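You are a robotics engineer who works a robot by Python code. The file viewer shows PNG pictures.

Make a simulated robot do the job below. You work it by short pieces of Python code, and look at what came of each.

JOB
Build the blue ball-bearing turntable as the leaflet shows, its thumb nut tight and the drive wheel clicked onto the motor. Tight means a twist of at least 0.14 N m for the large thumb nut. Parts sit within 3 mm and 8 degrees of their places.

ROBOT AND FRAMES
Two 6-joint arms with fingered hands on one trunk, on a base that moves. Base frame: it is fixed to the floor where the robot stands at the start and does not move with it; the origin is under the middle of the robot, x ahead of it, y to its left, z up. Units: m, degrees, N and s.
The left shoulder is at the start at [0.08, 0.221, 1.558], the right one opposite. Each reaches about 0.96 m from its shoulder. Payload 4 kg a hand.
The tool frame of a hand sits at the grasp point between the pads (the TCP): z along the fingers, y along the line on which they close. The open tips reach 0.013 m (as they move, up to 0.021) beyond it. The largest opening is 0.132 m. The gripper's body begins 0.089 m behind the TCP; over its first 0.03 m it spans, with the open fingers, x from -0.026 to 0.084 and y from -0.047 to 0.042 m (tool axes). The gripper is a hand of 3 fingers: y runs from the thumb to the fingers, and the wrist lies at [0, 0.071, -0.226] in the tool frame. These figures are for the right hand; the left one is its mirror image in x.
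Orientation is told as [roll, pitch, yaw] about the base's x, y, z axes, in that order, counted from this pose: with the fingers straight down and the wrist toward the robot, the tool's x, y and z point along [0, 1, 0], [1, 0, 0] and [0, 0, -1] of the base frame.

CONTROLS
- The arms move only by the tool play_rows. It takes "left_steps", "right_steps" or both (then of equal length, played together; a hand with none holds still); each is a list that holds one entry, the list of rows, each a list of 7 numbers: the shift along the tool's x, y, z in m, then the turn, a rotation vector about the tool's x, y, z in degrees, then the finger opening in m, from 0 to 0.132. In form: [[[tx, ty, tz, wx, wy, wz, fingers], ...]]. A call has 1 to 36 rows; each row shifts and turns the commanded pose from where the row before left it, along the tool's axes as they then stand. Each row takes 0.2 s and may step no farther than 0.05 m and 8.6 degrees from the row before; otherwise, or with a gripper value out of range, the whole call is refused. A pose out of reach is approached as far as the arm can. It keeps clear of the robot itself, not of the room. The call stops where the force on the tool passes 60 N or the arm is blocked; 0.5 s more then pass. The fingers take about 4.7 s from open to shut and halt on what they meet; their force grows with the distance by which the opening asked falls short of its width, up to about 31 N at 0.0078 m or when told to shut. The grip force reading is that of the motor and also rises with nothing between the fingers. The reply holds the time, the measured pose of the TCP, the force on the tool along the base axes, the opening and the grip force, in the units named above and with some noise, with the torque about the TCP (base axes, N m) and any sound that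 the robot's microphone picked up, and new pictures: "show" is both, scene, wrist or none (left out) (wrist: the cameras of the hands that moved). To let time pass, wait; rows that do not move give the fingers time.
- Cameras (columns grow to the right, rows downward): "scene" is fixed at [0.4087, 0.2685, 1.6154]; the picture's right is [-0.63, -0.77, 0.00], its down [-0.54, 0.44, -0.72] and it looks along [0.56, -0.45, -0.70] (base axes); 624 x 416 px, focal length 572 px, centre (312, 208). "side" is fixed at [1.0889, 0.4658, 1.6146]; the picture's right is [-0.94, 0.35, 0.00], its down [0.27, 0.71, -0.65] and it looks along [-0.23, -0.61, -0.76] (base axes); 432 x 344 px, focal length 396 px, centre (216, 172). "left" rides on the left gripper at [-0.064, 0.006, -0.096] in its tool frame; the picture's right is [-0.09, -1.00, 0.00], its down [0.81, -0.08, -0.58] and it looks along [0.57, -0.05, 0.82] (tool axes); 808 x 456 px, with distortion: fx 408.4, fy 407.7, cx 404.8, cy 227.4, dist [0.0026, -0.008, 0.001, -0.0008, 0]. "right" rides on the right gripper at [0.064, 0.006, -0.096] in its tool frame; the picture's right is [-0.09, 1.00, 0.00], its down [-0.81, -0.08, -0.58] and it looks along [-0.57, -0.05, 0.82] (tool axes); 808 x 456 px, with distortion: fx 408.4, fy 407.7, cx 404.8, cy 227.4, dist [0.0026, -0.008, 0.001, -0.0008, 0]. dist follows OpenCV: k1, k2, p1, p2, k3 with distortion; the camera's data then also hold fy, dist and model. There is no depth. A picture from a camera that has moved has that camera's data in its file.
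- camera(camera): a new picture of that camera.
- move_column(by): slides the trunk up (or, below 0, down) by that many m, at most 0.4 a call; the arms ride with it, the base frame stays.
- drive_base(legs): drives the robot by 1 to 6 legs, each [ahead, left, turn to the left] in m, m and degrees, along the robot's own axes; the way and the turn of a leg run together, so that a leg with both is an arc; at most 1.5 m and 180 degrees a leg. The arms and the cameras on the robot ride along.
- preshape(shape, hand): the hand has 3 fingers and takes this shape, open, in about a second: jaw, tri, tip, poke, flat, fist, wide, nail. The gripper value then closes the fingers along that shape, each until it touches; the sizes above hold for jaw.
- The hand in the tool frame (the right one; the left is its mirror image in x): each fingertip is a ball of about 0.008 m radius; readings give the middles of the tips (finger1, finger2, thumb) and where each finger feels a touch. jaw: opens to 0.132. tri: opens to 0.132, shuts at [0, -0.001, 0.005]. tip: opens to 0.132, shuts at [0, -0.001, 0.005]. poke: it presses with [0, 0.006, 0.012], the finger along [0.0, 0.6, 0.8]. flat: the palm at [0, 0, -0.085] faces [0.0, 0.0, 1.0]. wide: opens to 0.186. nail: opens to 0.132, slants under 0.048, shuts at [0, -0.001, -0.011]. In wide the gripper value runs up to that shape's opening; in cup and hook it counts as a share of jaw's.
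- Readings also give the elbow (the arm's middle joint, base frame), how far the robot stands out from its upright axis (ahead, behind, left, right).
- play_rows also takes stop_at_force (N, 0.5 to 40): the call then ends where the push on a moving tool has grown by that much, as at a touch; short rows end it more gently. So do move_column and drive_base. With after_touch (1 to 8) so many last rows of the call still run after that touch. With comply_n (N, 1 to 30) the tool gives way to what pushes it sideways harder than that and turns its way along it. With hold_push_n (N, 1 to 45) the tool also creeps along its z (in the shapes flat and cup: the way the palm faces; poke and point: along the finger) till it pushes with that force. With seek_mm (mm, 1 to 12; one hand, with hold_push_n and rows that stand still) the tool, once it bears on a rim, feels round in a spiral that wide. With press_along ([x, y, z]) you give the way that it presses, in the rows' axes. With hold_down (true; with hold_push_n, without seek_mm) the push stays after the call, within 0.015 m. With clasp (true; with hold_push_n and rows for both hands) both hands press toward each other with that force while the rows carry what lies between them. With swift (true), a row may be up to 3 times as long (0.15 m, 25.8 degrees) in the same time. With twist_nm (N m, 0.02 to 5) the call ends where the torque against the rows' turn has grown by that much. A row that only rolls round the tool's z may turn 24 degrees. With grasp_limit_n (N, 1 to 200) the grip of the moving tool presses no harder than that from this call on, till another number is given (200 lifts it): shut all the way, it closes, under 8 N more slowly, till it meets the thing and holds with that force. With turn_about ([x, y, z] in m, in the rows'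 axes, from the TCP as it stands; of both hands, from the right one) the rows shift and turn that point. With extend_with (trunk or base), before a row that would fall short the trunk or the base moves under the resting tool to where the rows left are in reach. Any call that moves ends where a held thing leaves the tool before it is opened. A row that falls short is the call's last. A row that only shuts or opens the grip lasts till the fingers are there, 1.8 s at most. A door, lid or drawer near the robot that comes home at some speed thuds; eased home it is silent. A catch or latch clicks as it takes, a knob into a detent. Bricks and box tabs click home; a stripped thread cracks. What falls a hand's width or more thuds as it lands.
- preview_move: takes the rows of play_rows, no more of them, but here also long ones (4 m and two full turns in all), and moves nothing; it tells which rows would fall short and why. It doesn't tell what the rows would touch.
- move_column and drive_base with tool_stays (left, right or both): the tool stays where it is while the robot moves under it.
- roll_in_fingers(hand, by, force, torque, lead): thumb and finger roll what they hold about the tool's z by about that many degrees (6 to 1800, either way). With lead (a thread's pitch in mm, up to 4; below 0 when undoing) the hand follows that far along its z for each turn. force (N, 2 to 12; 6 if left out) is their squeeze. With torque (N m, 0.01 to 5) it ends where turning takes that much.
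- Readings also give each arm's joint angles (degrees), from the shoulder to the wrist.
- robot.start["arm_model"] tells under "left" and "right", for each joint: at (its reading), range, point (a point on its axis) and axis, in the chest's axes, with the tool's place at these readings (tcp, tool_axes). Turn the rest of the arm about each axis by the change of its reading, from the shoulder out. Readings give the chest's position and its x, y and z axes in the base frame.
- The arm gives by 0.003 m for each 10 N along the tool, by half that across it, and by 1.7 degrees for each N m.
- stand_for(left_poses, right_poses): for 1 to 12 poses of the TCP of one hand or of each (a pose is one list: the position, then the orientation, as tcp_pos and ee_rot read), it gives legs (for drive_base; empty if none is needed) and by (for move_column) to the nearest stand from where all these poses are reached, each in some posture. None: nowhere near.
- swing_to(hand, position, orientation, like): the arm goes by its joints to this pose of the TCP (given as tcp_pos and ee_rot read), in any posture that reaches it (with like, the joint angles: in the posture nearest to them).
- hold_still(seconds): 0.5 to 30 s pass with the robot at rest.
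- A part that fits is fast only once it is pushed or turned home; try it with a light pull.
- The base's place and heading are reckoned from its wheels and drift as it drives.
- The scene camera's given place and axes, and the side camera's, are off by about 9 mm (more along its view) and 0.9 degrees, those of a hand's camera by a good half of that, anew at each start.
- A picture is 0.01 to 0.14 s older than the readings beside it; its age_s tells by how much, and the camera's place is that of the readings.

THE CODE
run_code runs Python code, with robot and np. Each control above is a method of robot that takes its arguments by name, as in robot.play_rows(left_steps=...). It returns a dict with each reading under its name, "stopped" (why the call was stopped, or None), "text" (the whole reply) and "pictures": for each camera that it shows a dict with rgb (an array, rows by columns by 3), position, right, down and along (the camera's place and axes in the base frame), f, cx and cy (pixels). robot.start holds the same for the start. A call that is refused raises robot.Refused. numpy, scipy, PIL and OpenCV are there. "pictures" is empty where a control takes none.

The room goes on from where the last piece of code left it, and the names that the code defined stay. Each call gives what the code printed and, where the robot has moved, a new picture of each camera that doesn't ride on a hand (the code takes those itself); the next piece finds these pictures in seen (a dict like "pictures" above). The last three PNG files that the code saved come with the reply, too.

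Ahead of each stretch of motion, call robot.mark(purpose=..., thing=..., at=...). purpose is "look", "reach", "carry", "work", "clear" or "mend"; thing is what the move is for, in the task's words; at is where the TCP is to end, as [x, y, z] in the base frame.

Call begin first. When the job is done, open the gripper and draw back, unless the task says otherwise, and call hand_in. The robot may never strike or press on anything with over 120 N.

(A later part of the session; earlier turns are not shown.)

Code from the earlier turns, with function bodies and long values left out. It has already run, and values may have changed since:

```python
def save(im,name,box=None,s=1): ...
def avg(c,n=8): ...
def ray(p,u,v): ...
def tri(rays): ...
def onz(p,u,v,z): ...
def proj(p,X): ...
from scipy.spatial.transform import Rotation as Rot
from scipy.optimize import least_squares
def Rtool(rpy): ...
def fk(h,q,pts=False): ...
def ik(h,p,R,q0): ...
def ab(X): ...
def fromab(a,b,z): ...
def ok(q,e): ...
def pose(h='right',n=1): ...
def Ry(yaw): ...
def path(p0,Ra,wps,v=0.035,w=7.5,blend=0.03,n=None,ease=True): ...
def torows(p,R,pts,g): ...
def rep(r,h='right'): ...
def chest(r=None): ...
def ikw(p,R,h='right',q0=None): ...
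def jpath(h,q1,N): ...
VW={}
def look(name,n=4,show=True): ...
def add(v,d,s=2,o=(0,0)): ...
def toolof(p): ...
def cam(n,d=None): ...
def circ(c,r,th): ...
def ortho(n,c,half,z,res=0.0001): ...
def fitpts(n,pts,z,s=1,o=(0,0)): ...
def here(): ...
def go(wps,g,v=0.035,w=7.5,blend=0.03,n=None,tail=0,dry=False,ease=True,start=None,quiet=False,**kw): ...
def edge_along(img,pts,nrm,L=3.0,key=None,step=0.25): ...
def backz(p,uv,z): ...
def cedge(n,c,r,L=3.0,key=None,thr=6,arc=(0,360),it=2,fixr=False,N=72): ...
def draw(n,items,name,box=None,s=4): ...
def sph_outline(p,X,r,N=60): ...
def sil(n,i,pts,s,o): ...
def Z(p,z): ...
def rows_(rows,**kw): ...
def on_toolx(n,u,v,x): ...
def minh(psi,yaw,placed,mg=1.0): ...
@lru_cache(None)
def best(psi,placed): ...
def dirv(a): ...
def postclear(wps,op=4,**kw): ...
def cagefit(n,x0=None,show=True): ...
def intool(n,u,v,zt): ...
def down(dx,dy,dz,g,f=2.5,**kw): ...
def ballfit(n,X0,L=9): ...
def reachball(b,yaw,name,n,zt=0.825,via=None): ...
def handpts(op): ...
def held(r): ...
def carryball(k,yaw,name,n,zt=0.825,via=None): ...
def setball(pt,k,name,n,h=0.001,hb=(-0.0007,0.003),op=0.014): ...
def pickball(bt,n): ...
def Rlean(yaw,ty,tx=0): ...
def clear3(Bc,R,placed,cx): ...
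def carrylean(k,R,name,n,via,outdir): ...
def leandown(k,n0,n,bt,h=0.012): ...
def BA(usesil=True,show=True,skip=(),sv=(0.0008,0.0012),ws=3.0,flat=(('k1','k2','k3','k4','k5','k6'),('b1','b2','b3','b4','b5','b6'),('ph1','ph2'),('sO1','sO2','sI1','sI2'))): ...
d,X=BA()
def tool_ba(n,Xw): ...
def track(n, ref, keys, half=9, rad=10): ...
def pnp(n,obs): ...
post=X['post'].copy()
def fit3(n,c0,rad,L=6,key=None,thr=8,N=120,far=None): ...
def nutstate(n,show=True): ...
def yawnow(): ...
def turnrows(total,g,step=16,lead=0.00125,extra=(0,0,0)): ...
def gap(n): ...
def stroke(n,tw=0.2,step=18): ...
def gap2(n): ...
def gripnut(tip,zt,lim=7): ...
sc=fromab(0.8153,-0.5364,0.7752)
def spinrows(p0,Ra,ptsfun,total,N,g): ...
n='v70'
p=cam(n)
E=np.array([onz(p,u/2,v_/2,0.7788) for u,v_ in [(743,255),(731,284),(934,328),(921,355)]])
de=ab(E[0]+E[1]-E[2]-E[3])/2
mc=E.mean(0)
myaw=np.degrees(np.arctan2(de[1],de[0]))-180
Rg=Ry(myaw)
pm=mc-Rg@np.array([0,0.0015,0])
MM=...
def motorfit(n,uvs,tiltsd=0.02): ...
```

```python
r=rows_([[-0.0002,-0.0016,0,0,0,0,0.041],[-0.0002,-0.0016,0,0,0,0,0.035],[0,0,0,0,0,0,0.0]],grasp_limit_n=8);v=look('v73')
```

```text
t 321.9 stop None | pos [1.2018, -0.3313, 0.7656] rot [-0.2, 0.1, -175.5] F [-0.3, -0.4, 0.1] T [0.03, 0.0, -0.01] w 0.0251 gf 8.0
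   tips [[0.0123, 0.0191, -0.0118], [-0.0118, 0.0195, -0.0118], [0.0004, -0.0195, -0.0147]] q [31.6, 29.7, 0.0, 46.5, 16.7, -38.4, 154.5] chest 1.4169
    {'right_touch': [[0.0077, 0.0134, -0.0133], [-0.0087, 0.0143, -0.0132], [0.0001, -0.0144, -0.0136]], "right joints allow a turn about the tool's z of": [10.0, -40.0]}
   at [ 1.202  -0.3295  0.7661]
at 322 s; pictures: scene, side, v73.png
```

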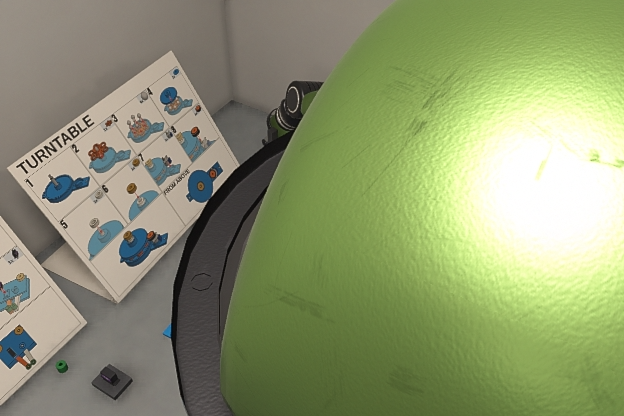

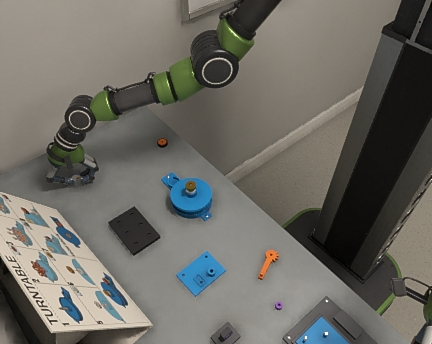

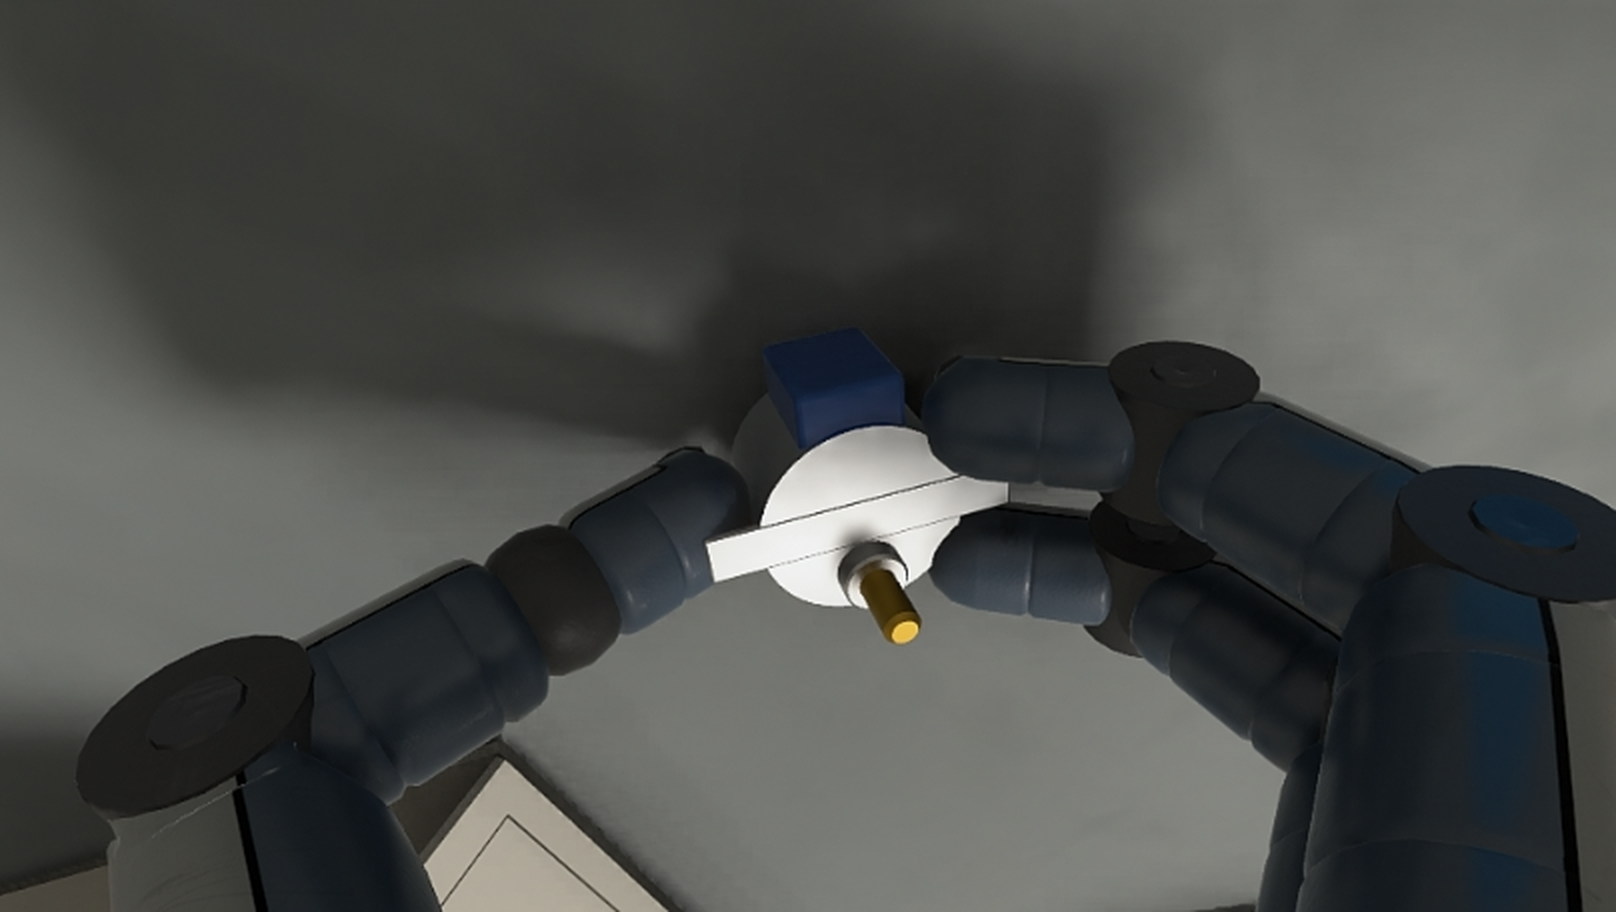

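```python
res=motorfit('v73',[(705,542),(716,583),None,(1008,502),(904,631),(797,397),(901,374),(763,350),(859,327)],30)
print(res)
look('v74')
```

```text
motor top in tool [-0.0005  0.0034 -0.0157] deg [16.75 -3.9  -0.5 ] res [ 0.2 -1.1 -0.8 -0.6  0.2  0.   1.2 -0.2 -1.3  1.3  1.2  0.1 -0.5 -0.3
 -0.2  0.7]
[-0.0005  0.0034 -0.0157  0.2924 -0.0681 -0.0087]
at 322 s; pictures: v74.png
```

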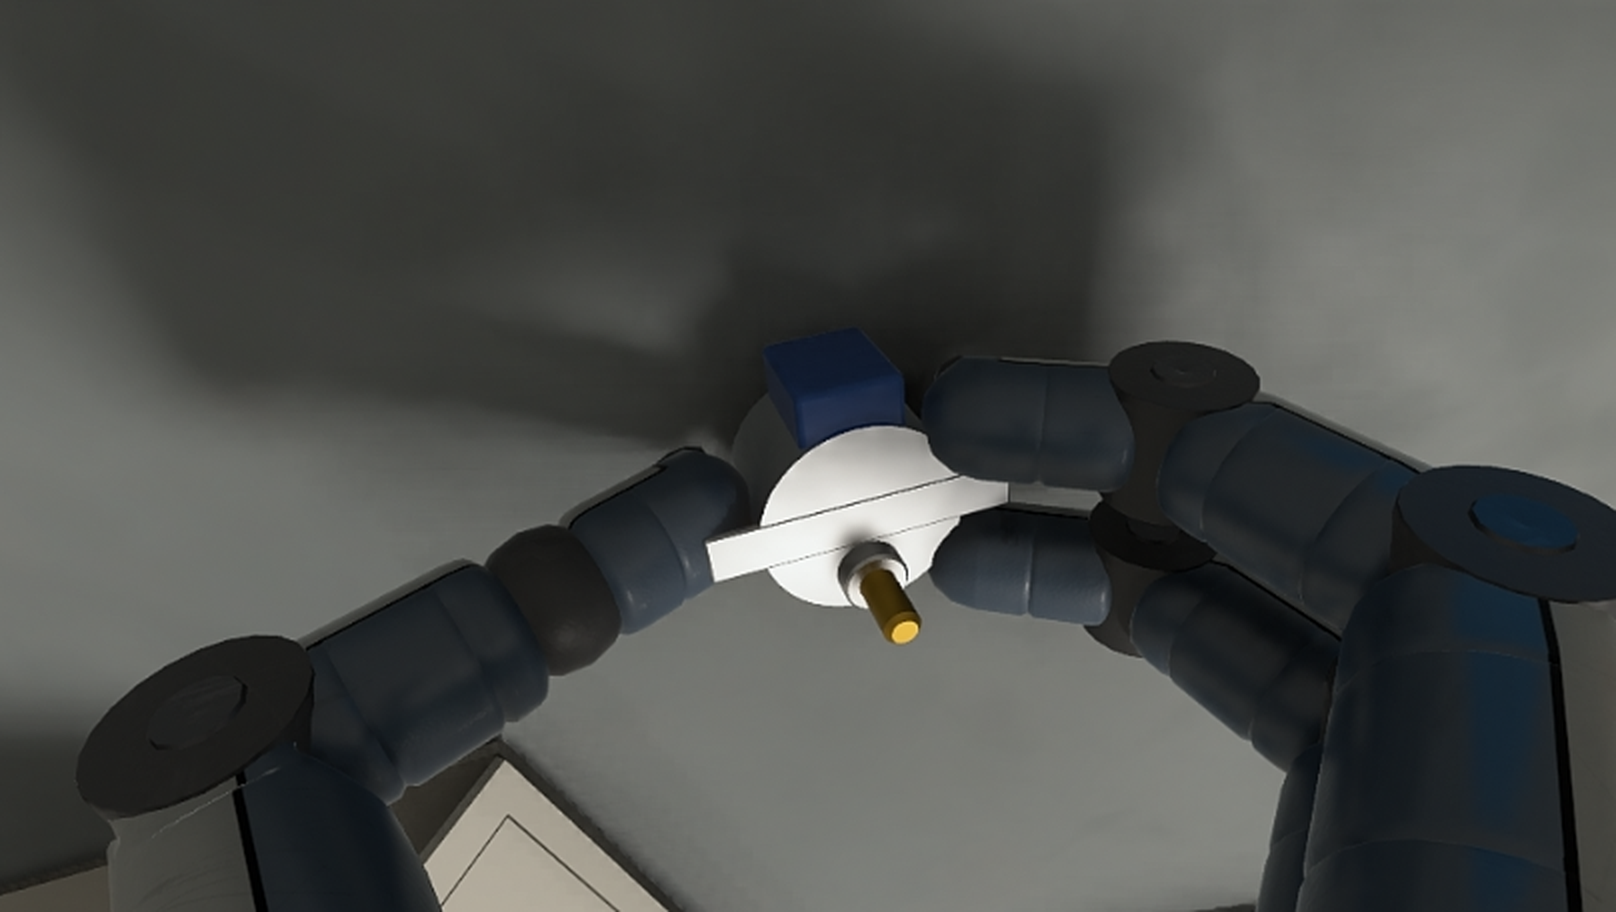

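```python
print(VW['v72']['tips'],VW['v74']['tips'])
p,R=here()
robot.mark(purpose='mend',thing='motor',at=[float(x) for x in p+R@np.array([-0.0008,-0.0075,-0.001])])
gs=[0.029,0.033,0.037,0.041,0.044,0.044,0.044]
w=[0,0.1,0.2,0.25,0.25,0.15,0.05]
r=rows_([[-0.0008*a,-0.0075*a,-0.001*a,0,0,0,g] for a,g in zip(w,gs)])
look('v75');print(VW['v75']['tips'])
```

```text
[[ 0.0122  0.0307 -0.0116]
 [-0.012   0.0309 -0.0115]
 [-0.0004 -0.0319 -0.0118]] [[ 0.0123  0.0191 -0.0118]
 [-0.0118  0.0195 -0.0118]
 [ 0.0004 -0.0195 -0.0147]]
t 324.3 stop None | pos [1.2094, -0.3306, 0.7677] rot [-0.2, 0.1, -175.5] F [-1.0, -0.4, -0.6] T [0.0, 0.01, -0.04] w 0.044 gf 0.0
   tips [[0.0122, 0.0306, -0.0098], [-0.0121, 0.0304, -0.0118], [-0.0001, -0.0313, -0.0121]] q [31.3, 31.5, 0.0, 43.8, 16.7, -37.4, 154.6] chest 1.4169
    {"right joints allow a turn about the tool's z of": [10.0, -40.0]}
   at [ 1.2104 -0.3284  0.7672]
[[ 0.0122  0.0306 -0.0098]
 [-0.0121  0.0304 -0.0118]
 [-0.0001 -0.0313 -0.0121]]
at 324 s; pictures: scene, side, v75.png
```

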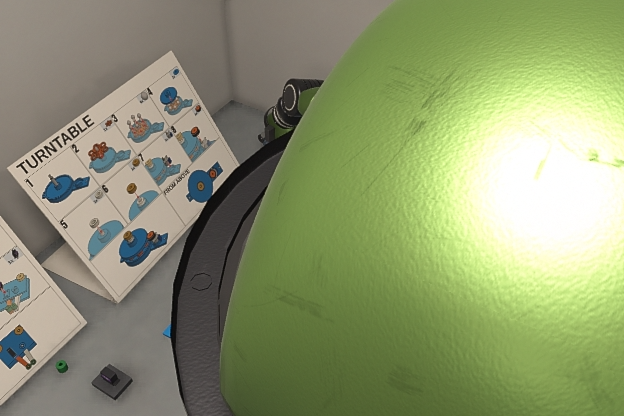

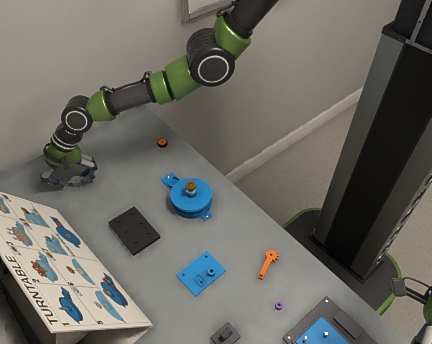

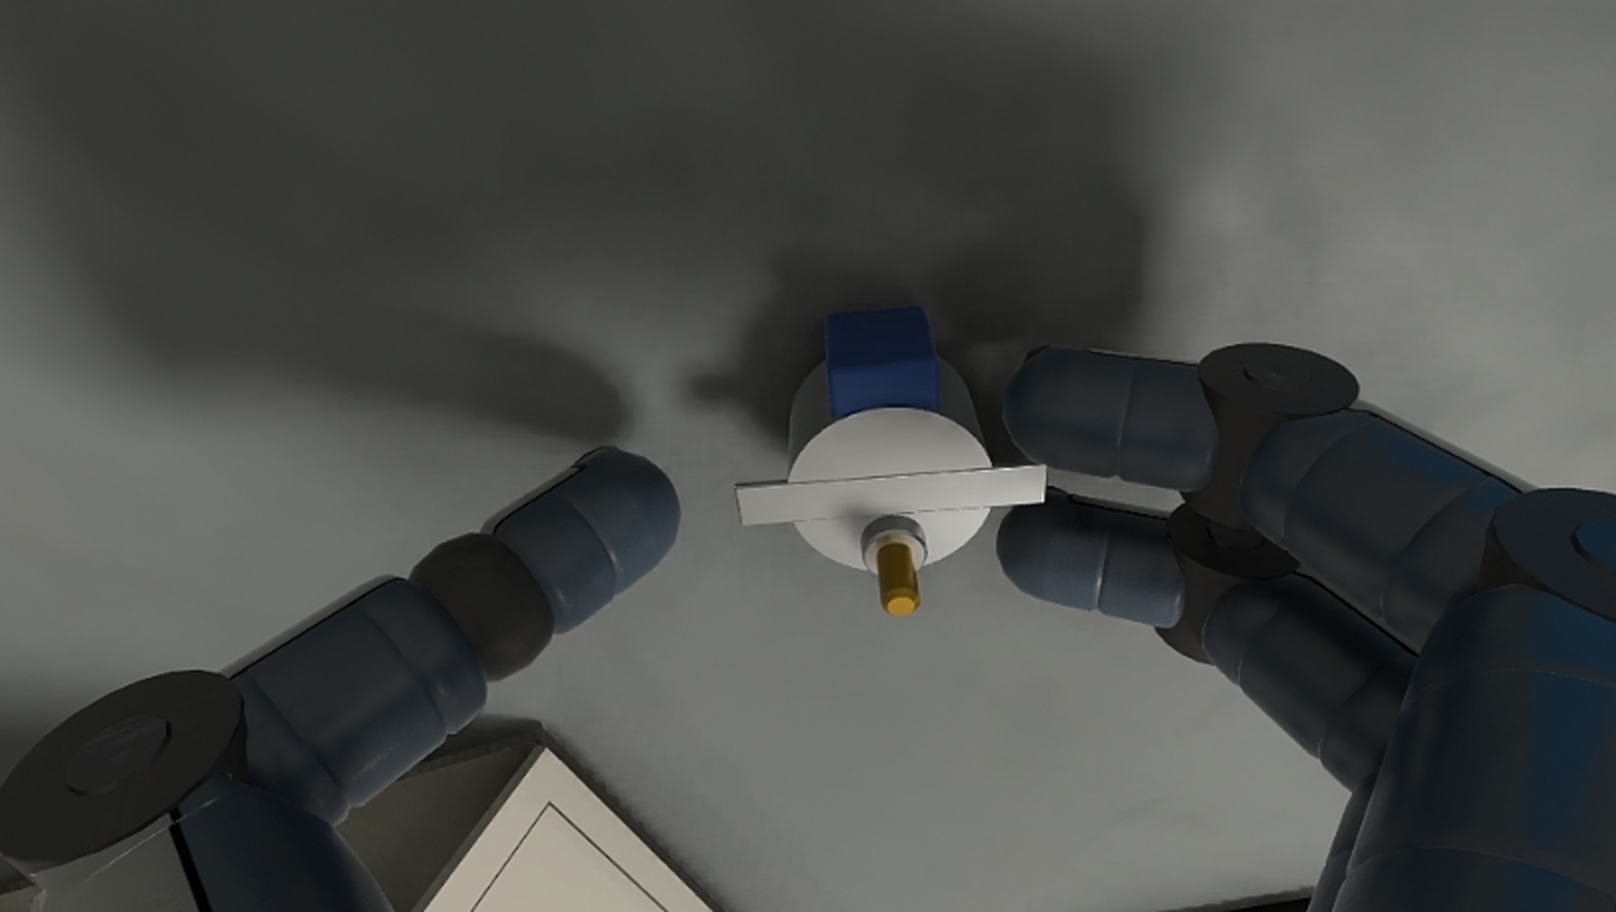

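```python
res=motorfit('v75',[(735,488),(742,526),(1046,466),(1045,502),(900,606),(830,368),(937,361),(826,315),(925,308)],30)
res=motorfit('v75',[(735,488),(742,526),(1046,466),(1045,502),(900,606),(830,368),(937,361),(826,315),(925,308)],0.003)
save(VW['v75']['rgb'],'a.png',box=(280,130,600,330),s=5)
save(VW['v74']['rgb'],'b.png',box=(280,130,600,330),s=5)
```

```text
motor top in tool [-0.0004  0.0071 -0.0109] deg [-0.39 -1.68 -0.35] res [-0.2 -1.1 -0.1 -0.4  0.6 -1.6 -0.5  0.9  0.3  0.2 -1.3  1.1  1.2  0.
  0.   0.8 -0.1  0.1]
motor top in tool [-0.0005  0.0072 -0.0108] deg [-0.08 -0.22 -0.19] res [-0.1 -0.9 -0.1 -0.7  0.4 -1.5 -0.9  0.5  0.5  0.4 -1.1  1.8  1.6  0.8
 -0.2  0.  -0.2 -0.7]
at 324 s; pictures: a.png, b.png
```

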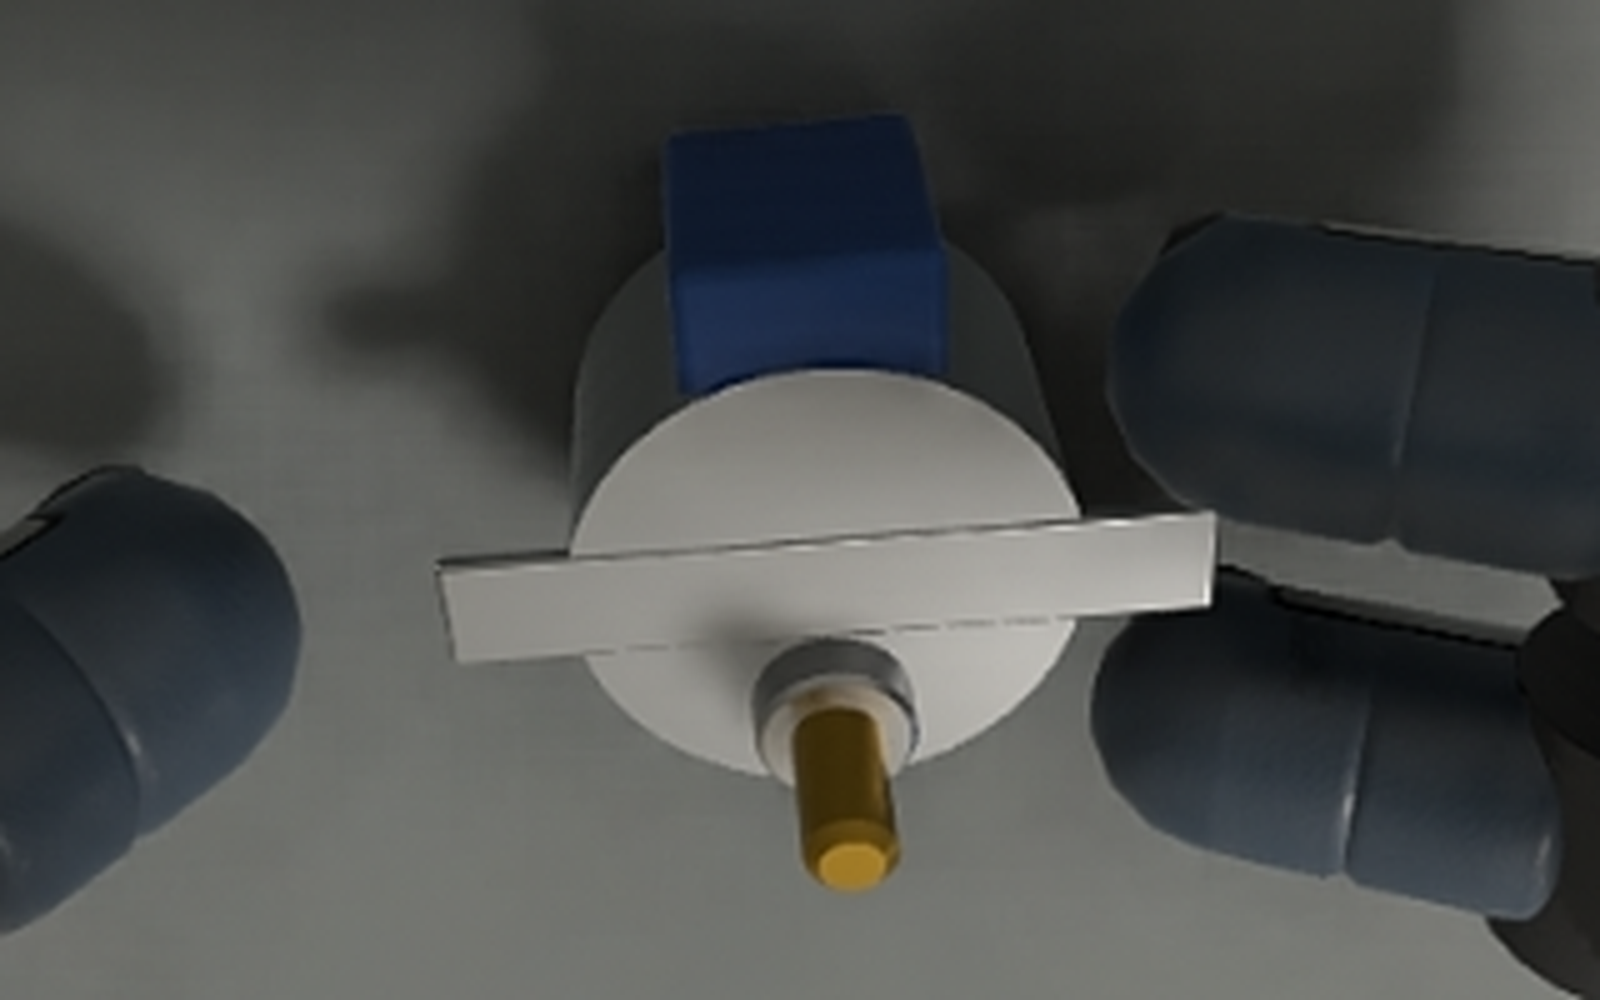

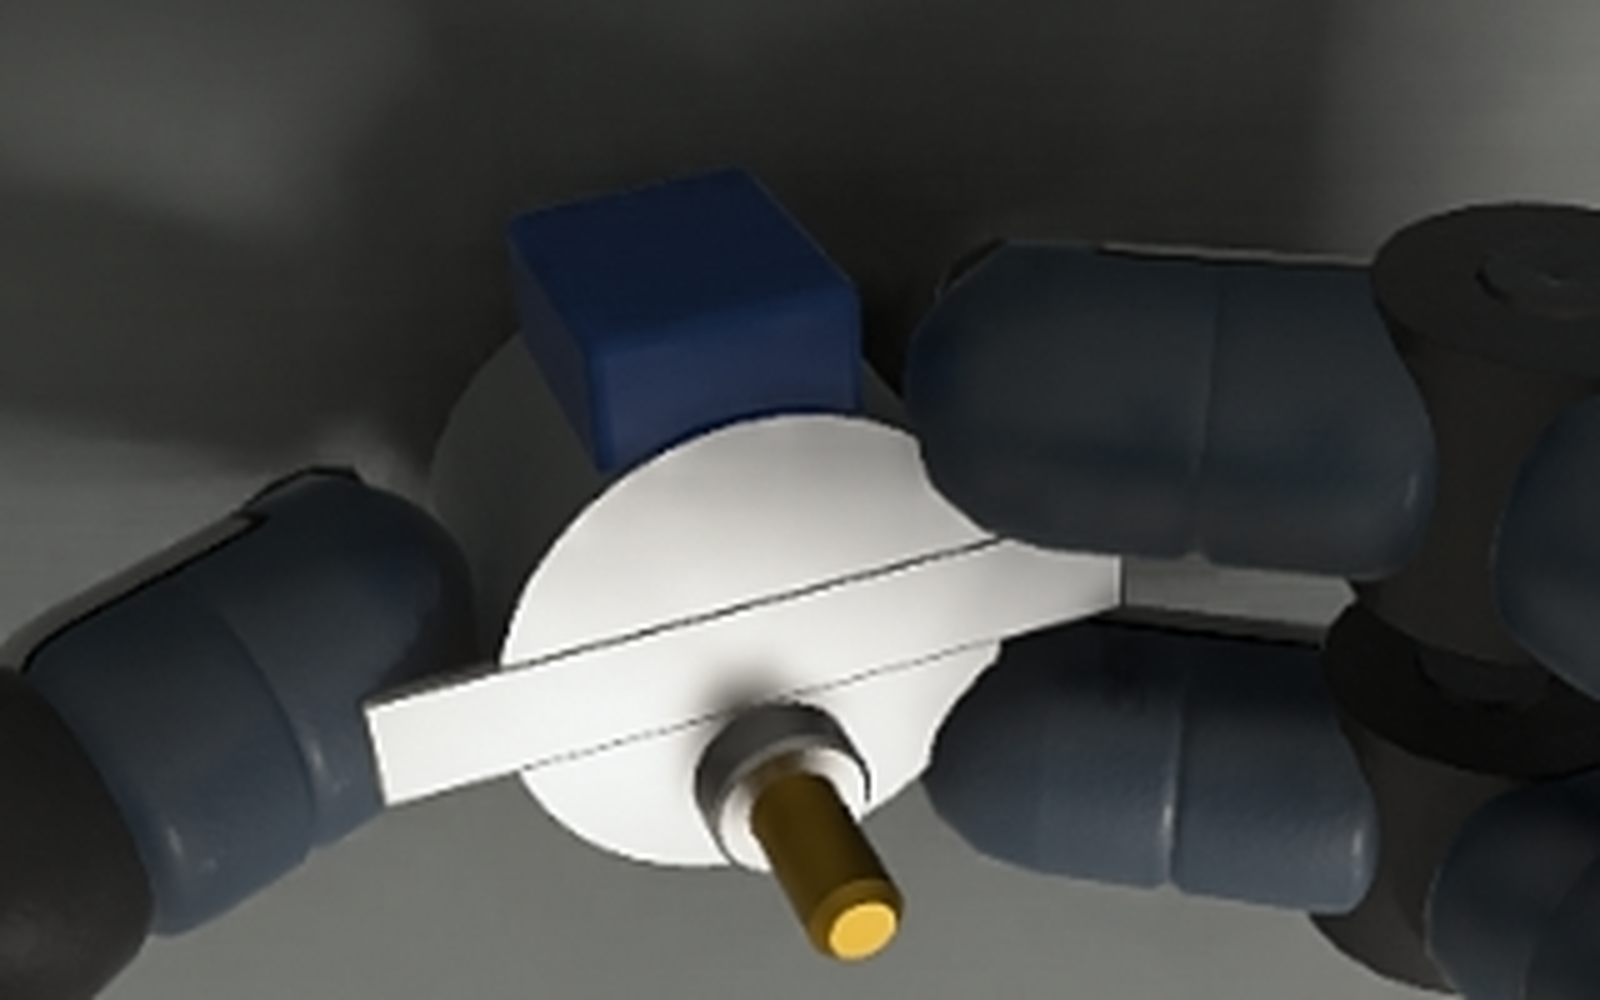

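```python
p,R=here()
robot.mark(purpose='mend',thing='motor',at=[float(x) for x in p+R@np.array([0,0.0014,0.0009])])
r=rows_([[0,0.0007,0.00045,0,0,0,0.041],[0,0.0007,0.00045,0,0,0,0.037],[0,0,0,0,0,0,0.037]],grasp_limit_n=6)
look('v76');print(VW['v76']['tips'])
```

```text
t 325.3 stop None | pos [1.2081, -0.3295, 0.7664] rot [-0.2, 0.1, -175.5] F [-0.7, -0.2, 0.2] T [0.03, 0.02, -0.02] w 0.0363 gf 0.1
   tips [[0.0119, 0.0263, -0.0106], [-0.0118, 0.0278, -0.0112], [0.0004, -0.0271, -0.0124]] q [31.3, 31.0, 0.0, 44.6, 16.7, -37.6, 154.6] chest 1.4169
    {"right joints allow a turn about the tool's z of": [10.0, -40.0]}
   at [ 1.2083 -0.3288  0.7669]
[[ 0.0119  0.0263 -0.0106]
 [-0.0118  0.0278 -0.0112]
 [ 0.0004 -0.0271 -0.0124]]
at 325 s; pictures: scene, side, v76.png
```

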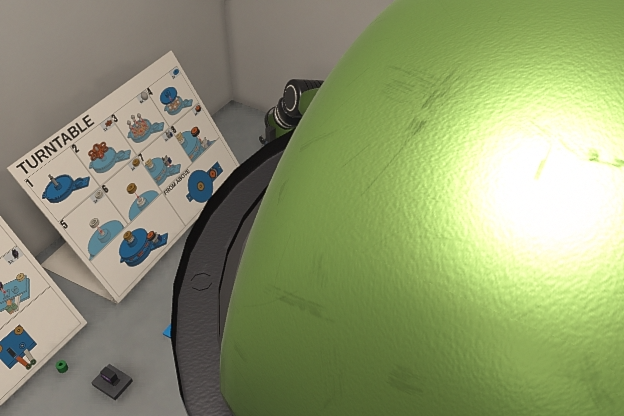

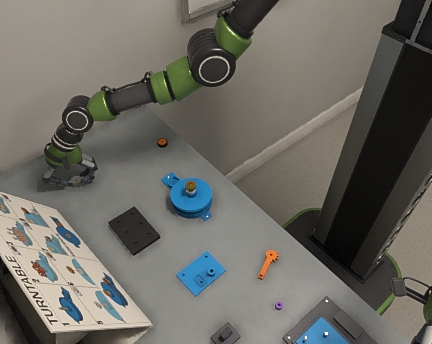

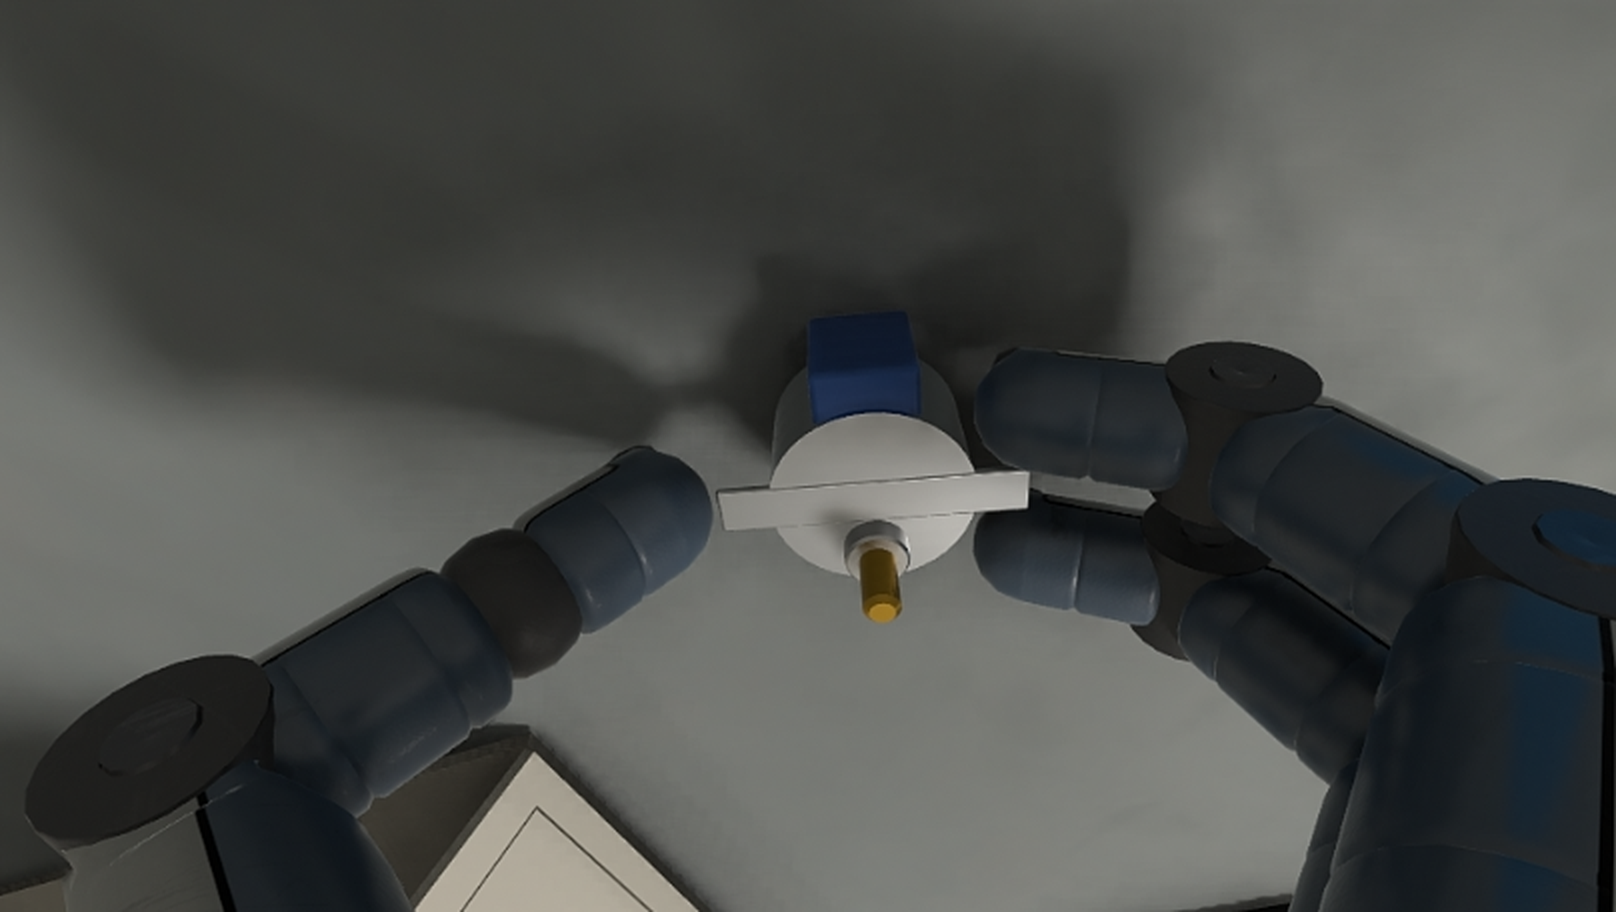

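```python
r=rows_([[0,0,0,0,0,0,0.0]],grasp_limit_n=4)
look('v77');print(VW['v77']['tips'])
```

```text
t 326.3 stop None | pos [1.2079, -0.3293, 0.7663] rot [-0.2, 0.1, -175.5] F [-0.7, -0.8, 0.3] T [-0.06, 0.01, 0.01] w 0.0278 gf 4.3
   tips [[0.0122, 0.0221, -0.0105], [-0.0123, 0.0235, -0.0098], [0.0002, -0.0238, -0.0118]] q [31.3, 31.0, 0.0, 44.6, 16.7, -37.6, 154.6] chest 1.4169
    {'left_mean force': [0.31, -0.12, 0.11], 'right_mean force': [-0.3, -0.19, 0.12], 'right_touch': [[0.0082, 0.0171, -0.0097], [-0.0082, 0.0174, -0.0105], [0.0007, -0.0153, -0.0111]], "right joints allow a turn about the tool's z of": [10.0, -40.0]}
   at [ 1.2081 -0.3287  0.7668]
[[ 0.0122  0.0221 -0.0105]
 [-0.0123  0.0235 -0.0098]
 [ 0.0002 -0.0238 -0.0118]]
at 326 s; pictures: scene, side, v77.png
```

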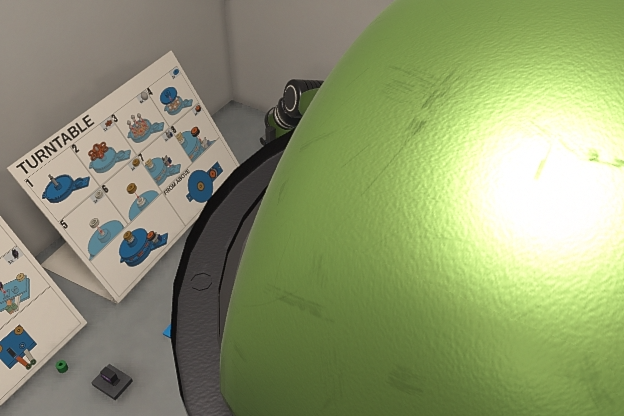

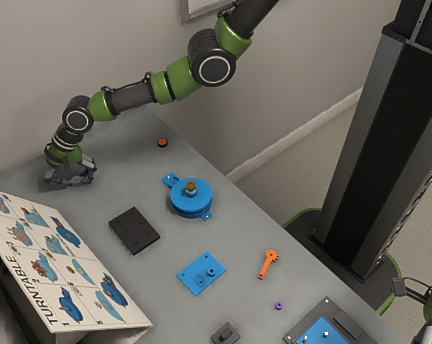

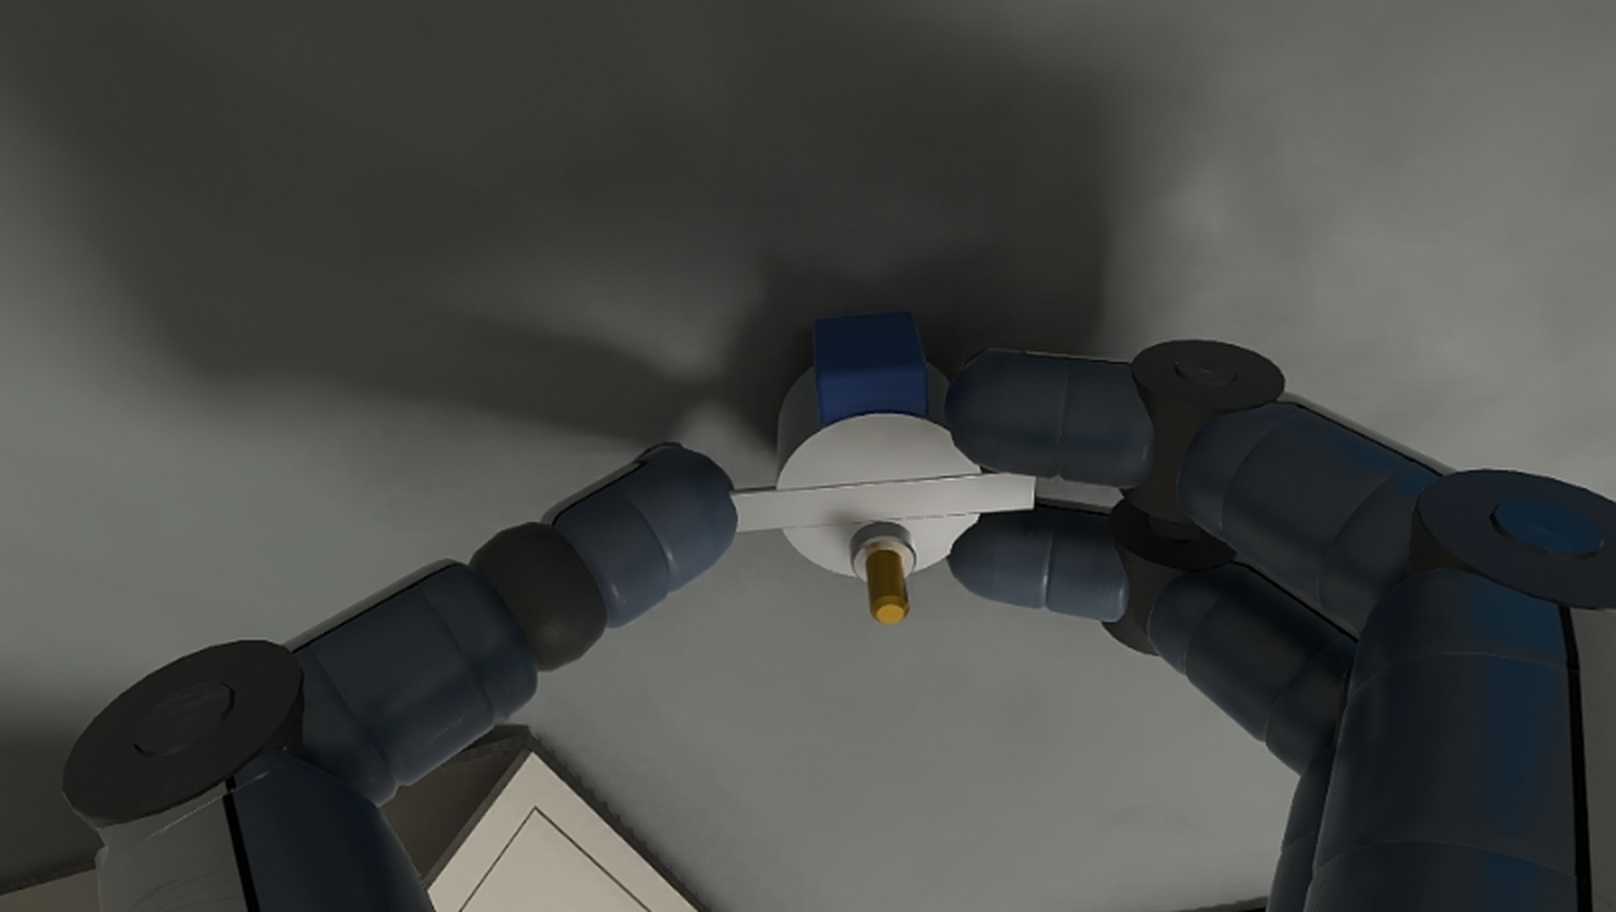

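```python
Rm=Ry(-180.5)
mt=np.array([0,0.0056,-0.0115])
seat=Z(sc,0.785)-Rm@mt
print(seat,ab(seat),Rm)
robot.mark(purpose='carry',thing='motor',at=[float(x) for x in seat])
r=rows_([[0,0,-d,0,0,0,0.0] for d in (0.002,0.005,0.008,0.008,0.006)])
look('v78')
```

```text
[ 0.9537 -0.2283  0.7735] [ 0.8209 -0.5364  0.7735] [[ 0.3289 -0.9444  0.    ]
 [-0.9444 -0.3289  0.    ]
 [ 0.      0.     -1.    ]]
t 327.8 stop None | pos [1.2089, -0.33, 0.7965] rot [-0.1, 0.1, -175.5] F [0.7, 0.6, 0.2] T [0.04, 0.0, -0.01] w 0.0279 gf 3.9
   tips [[0.0122, 0.0221, -0.0105], [-0.0124, 0.0214, -0.0103], [0.0002, -0.0238, -0.0118]] q [31.3, 28.8, 0.0, 53.4, 14.6, -44.0, 157.4] chest 1.4169
    {'right_touch': [[0.0081, 0.0172, -0.01], [-0.0077, 0.0169, -0.0114], [0.0004, -0.0157, -0.0124]], "right joints allow a turn about the tool's z of": [10.0, -60.0]}
   at [ 1.208  -0.3278  0.7962]
at 328 s; pictures: scene, side, v78.png
```

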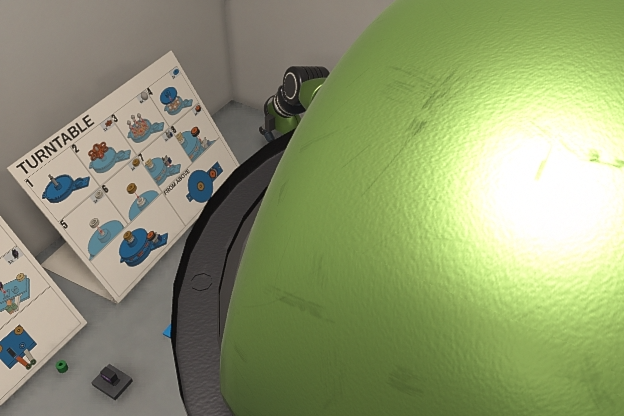

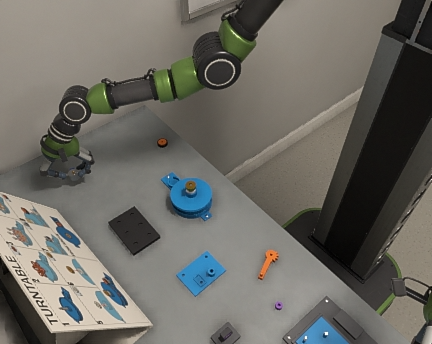

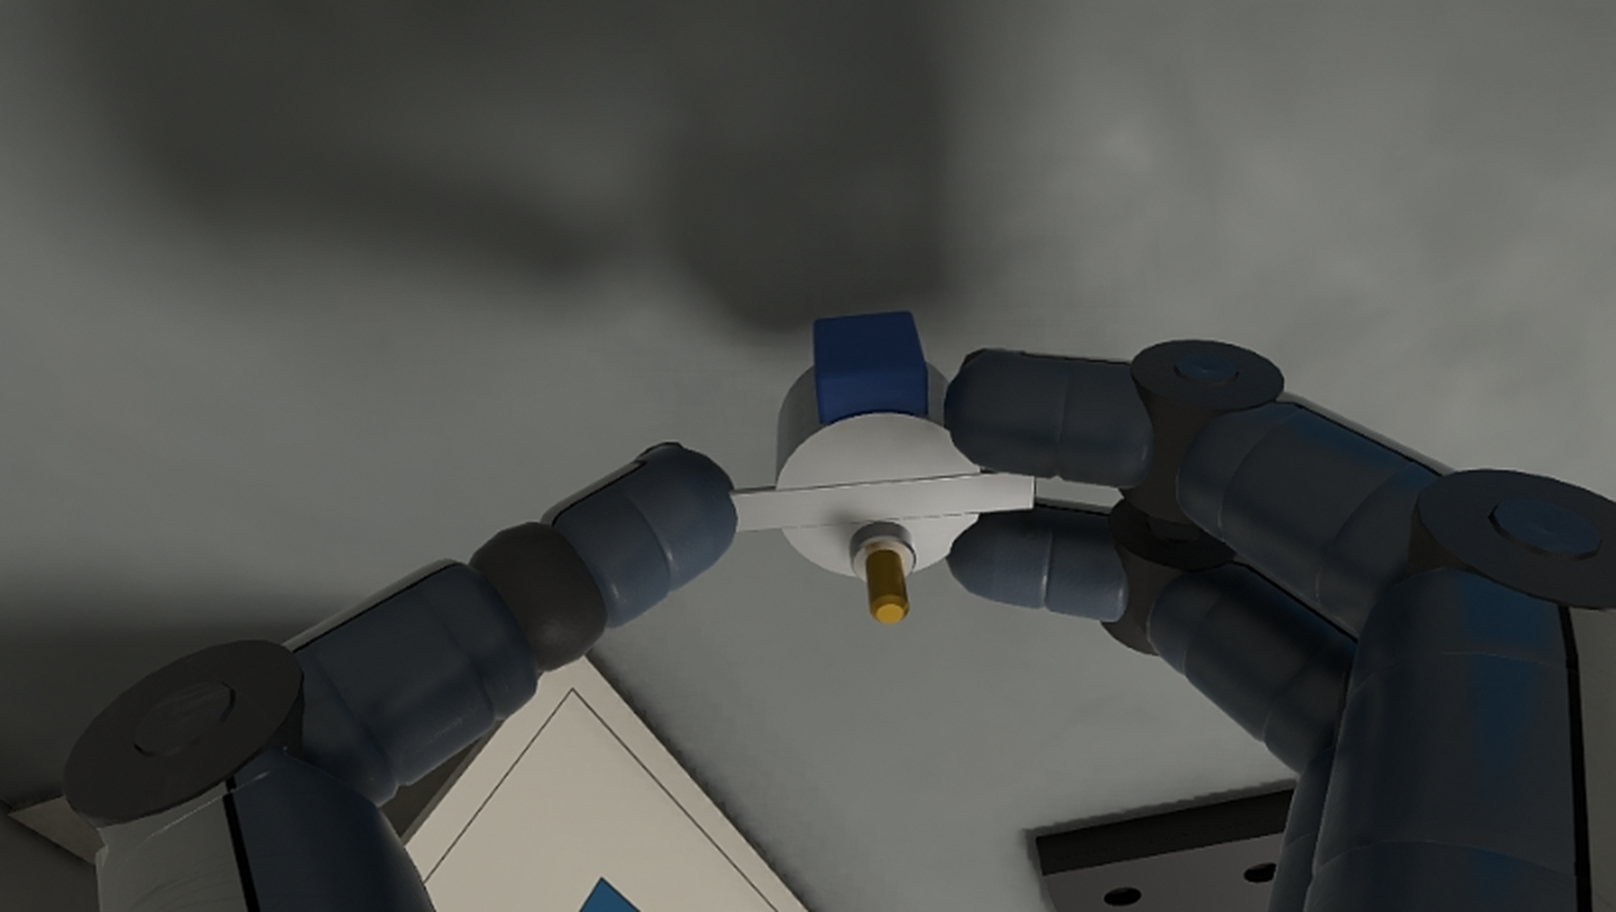

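```python
mf=motorfit('v78',[None,None,(1035,474),(1033,509),(889,614),(818,372),(926,366),(813,320),(912,312)],30)
p,R=here()
tgt=Z(seat,0.803)
mid=Z(tgt+0.02*(p-tgt)/np.linalg.norm(p-tgt),0.822)
r=go([(Z(p+0.2*(tgt-p),0.815),Ry(-192)),(mid,Rm),(tgt,Rm)],0.0,v=0.028)
look('v79')
```

```text
motor top in tool [-0.      0.0053 -0.0125] deg [ 0.89 -2.24  1.02] res [ 0.2 -2.2 -0.7  1.  -0.5  0.1 -1.1  0.8  1.5 -0.2  0.1  0.1  0.4  0.5]
t 330.7 stop None | pos [0.9539, -0.2281, 0.8049] rot [-0.3, 0.0, -161.1] F [0.4, -0.1, -0.5] T [0.0, 0.01, -0.01] w 0.0279 gf 3.9
   tips [[0.0122, 0.0221, -0.0105], [-0.0124, 0.0214, -0.0103], [0.0002, -0.0238, -0.0118]] q [24.7, -14.1, 0.0, 108.1, 18.0, -57.7, 151.8] chest 1.4179
    {'right_touch': [[0.0083, 0.0167, -0.0097], [-0.0078, 0.0172, -0.0104], [-0.0005, -0.0157, -0.0116]], "right joints allow a turn about the tool's z of": [10.0, -90.0]}
   rows 12 at [ 0.9541 -0.2263  0.8051] err mm [0.4 2.  2.1] deg [ 0.32  0.07 -0.26]
at 331 s; pictures: scene, side, v79.png
```

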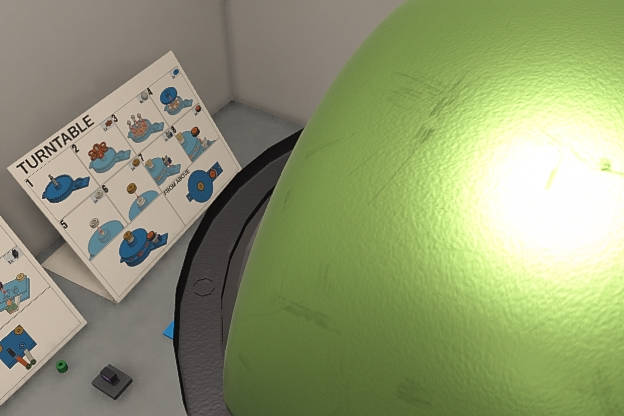

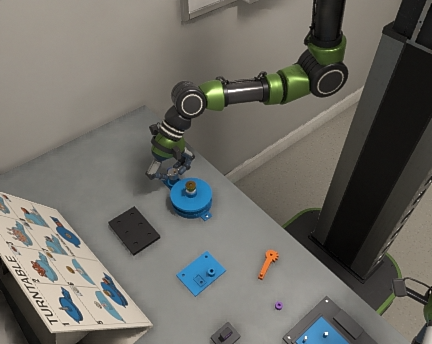

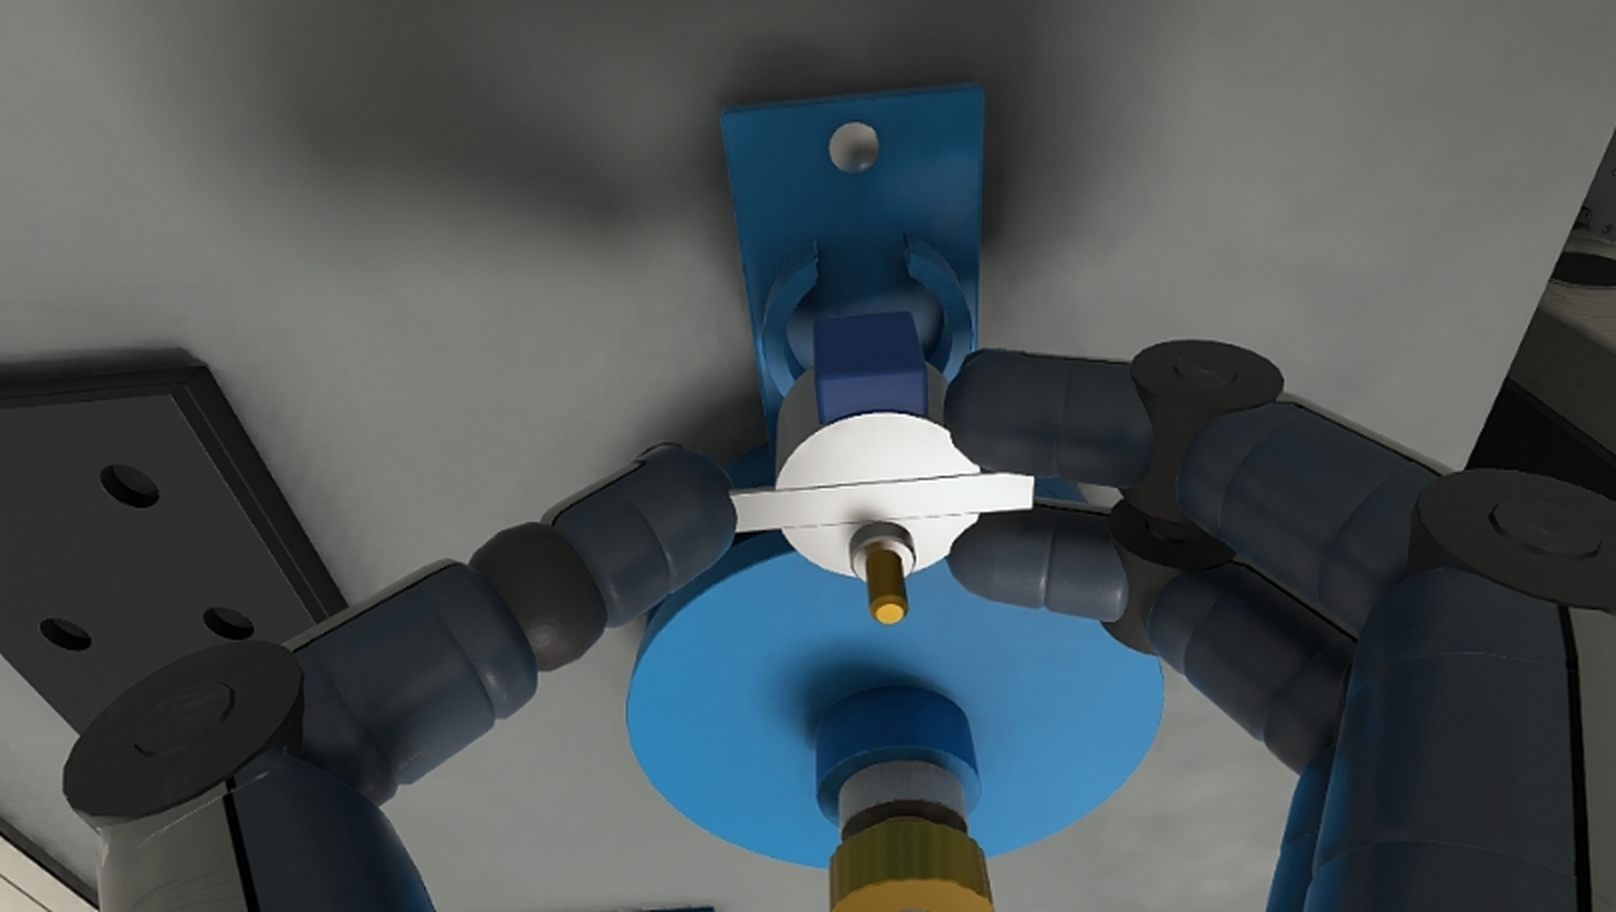

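```python
print(MM)
n='v79';t,R=toolof(VW[n]);c=cam(n)
print('platter',fit3(n,Z(post,0.797),0.055,key=(1,0,-1),far=0.0),'pred',R.T@(Z(post,0.797)-t),'socket pred',R.T@(sc-t))
im=VW[n]['rgb']
g=255*(np.clip(im,0,255)/255)**0.6
save(g,'a.png',box=(360,100,510,220),s=10)
for k in ['screwA','sO1','sO2','sI1','sI2']:
    print(k,ab(X[k]),(proj(c,X[k][None])[0]-np.array([360,100]))*10)
```

```text
[[ 0.0034 -0.0209  0.    ]
 [-0.0034 -0.0209  0.    ]
 [ 0.0034  0.0209  0.    ]
 [-0.0034  0.0209  0.    ]
 [-0.008   0.     -0.0133]
 [ 0.019  -0.007   0.0015]
 [ 0.019   0.007   0.0015]
 [ 0.019  -0.007   0.018 ]
 [ 0.019   0.007   0.018 ]]
platter (array([-0.0783,  0.0068,  0.0072]), 61) pred [-0.0769  0.0071  0.0085] socket pred [0.002  0.0067 0.0299]
screwA [ 0.8149 -0.5676  0.7677] [ 677.4784 -260.5678]
sO1 [ 0.8073 -0.5527  0.7751] [951.4638 243.0771]
sO2 [ 0.8226 -0.5527  0.7751] [485.7423 286.9221]
sI1 [ 0.8073 -0.5483  0.7753] [956.7651 369.7906]
sI2 [ 0.8226 -0.5487  0.7754] [496.9831 406.8871]
at 331 s; pictures: a.png
```

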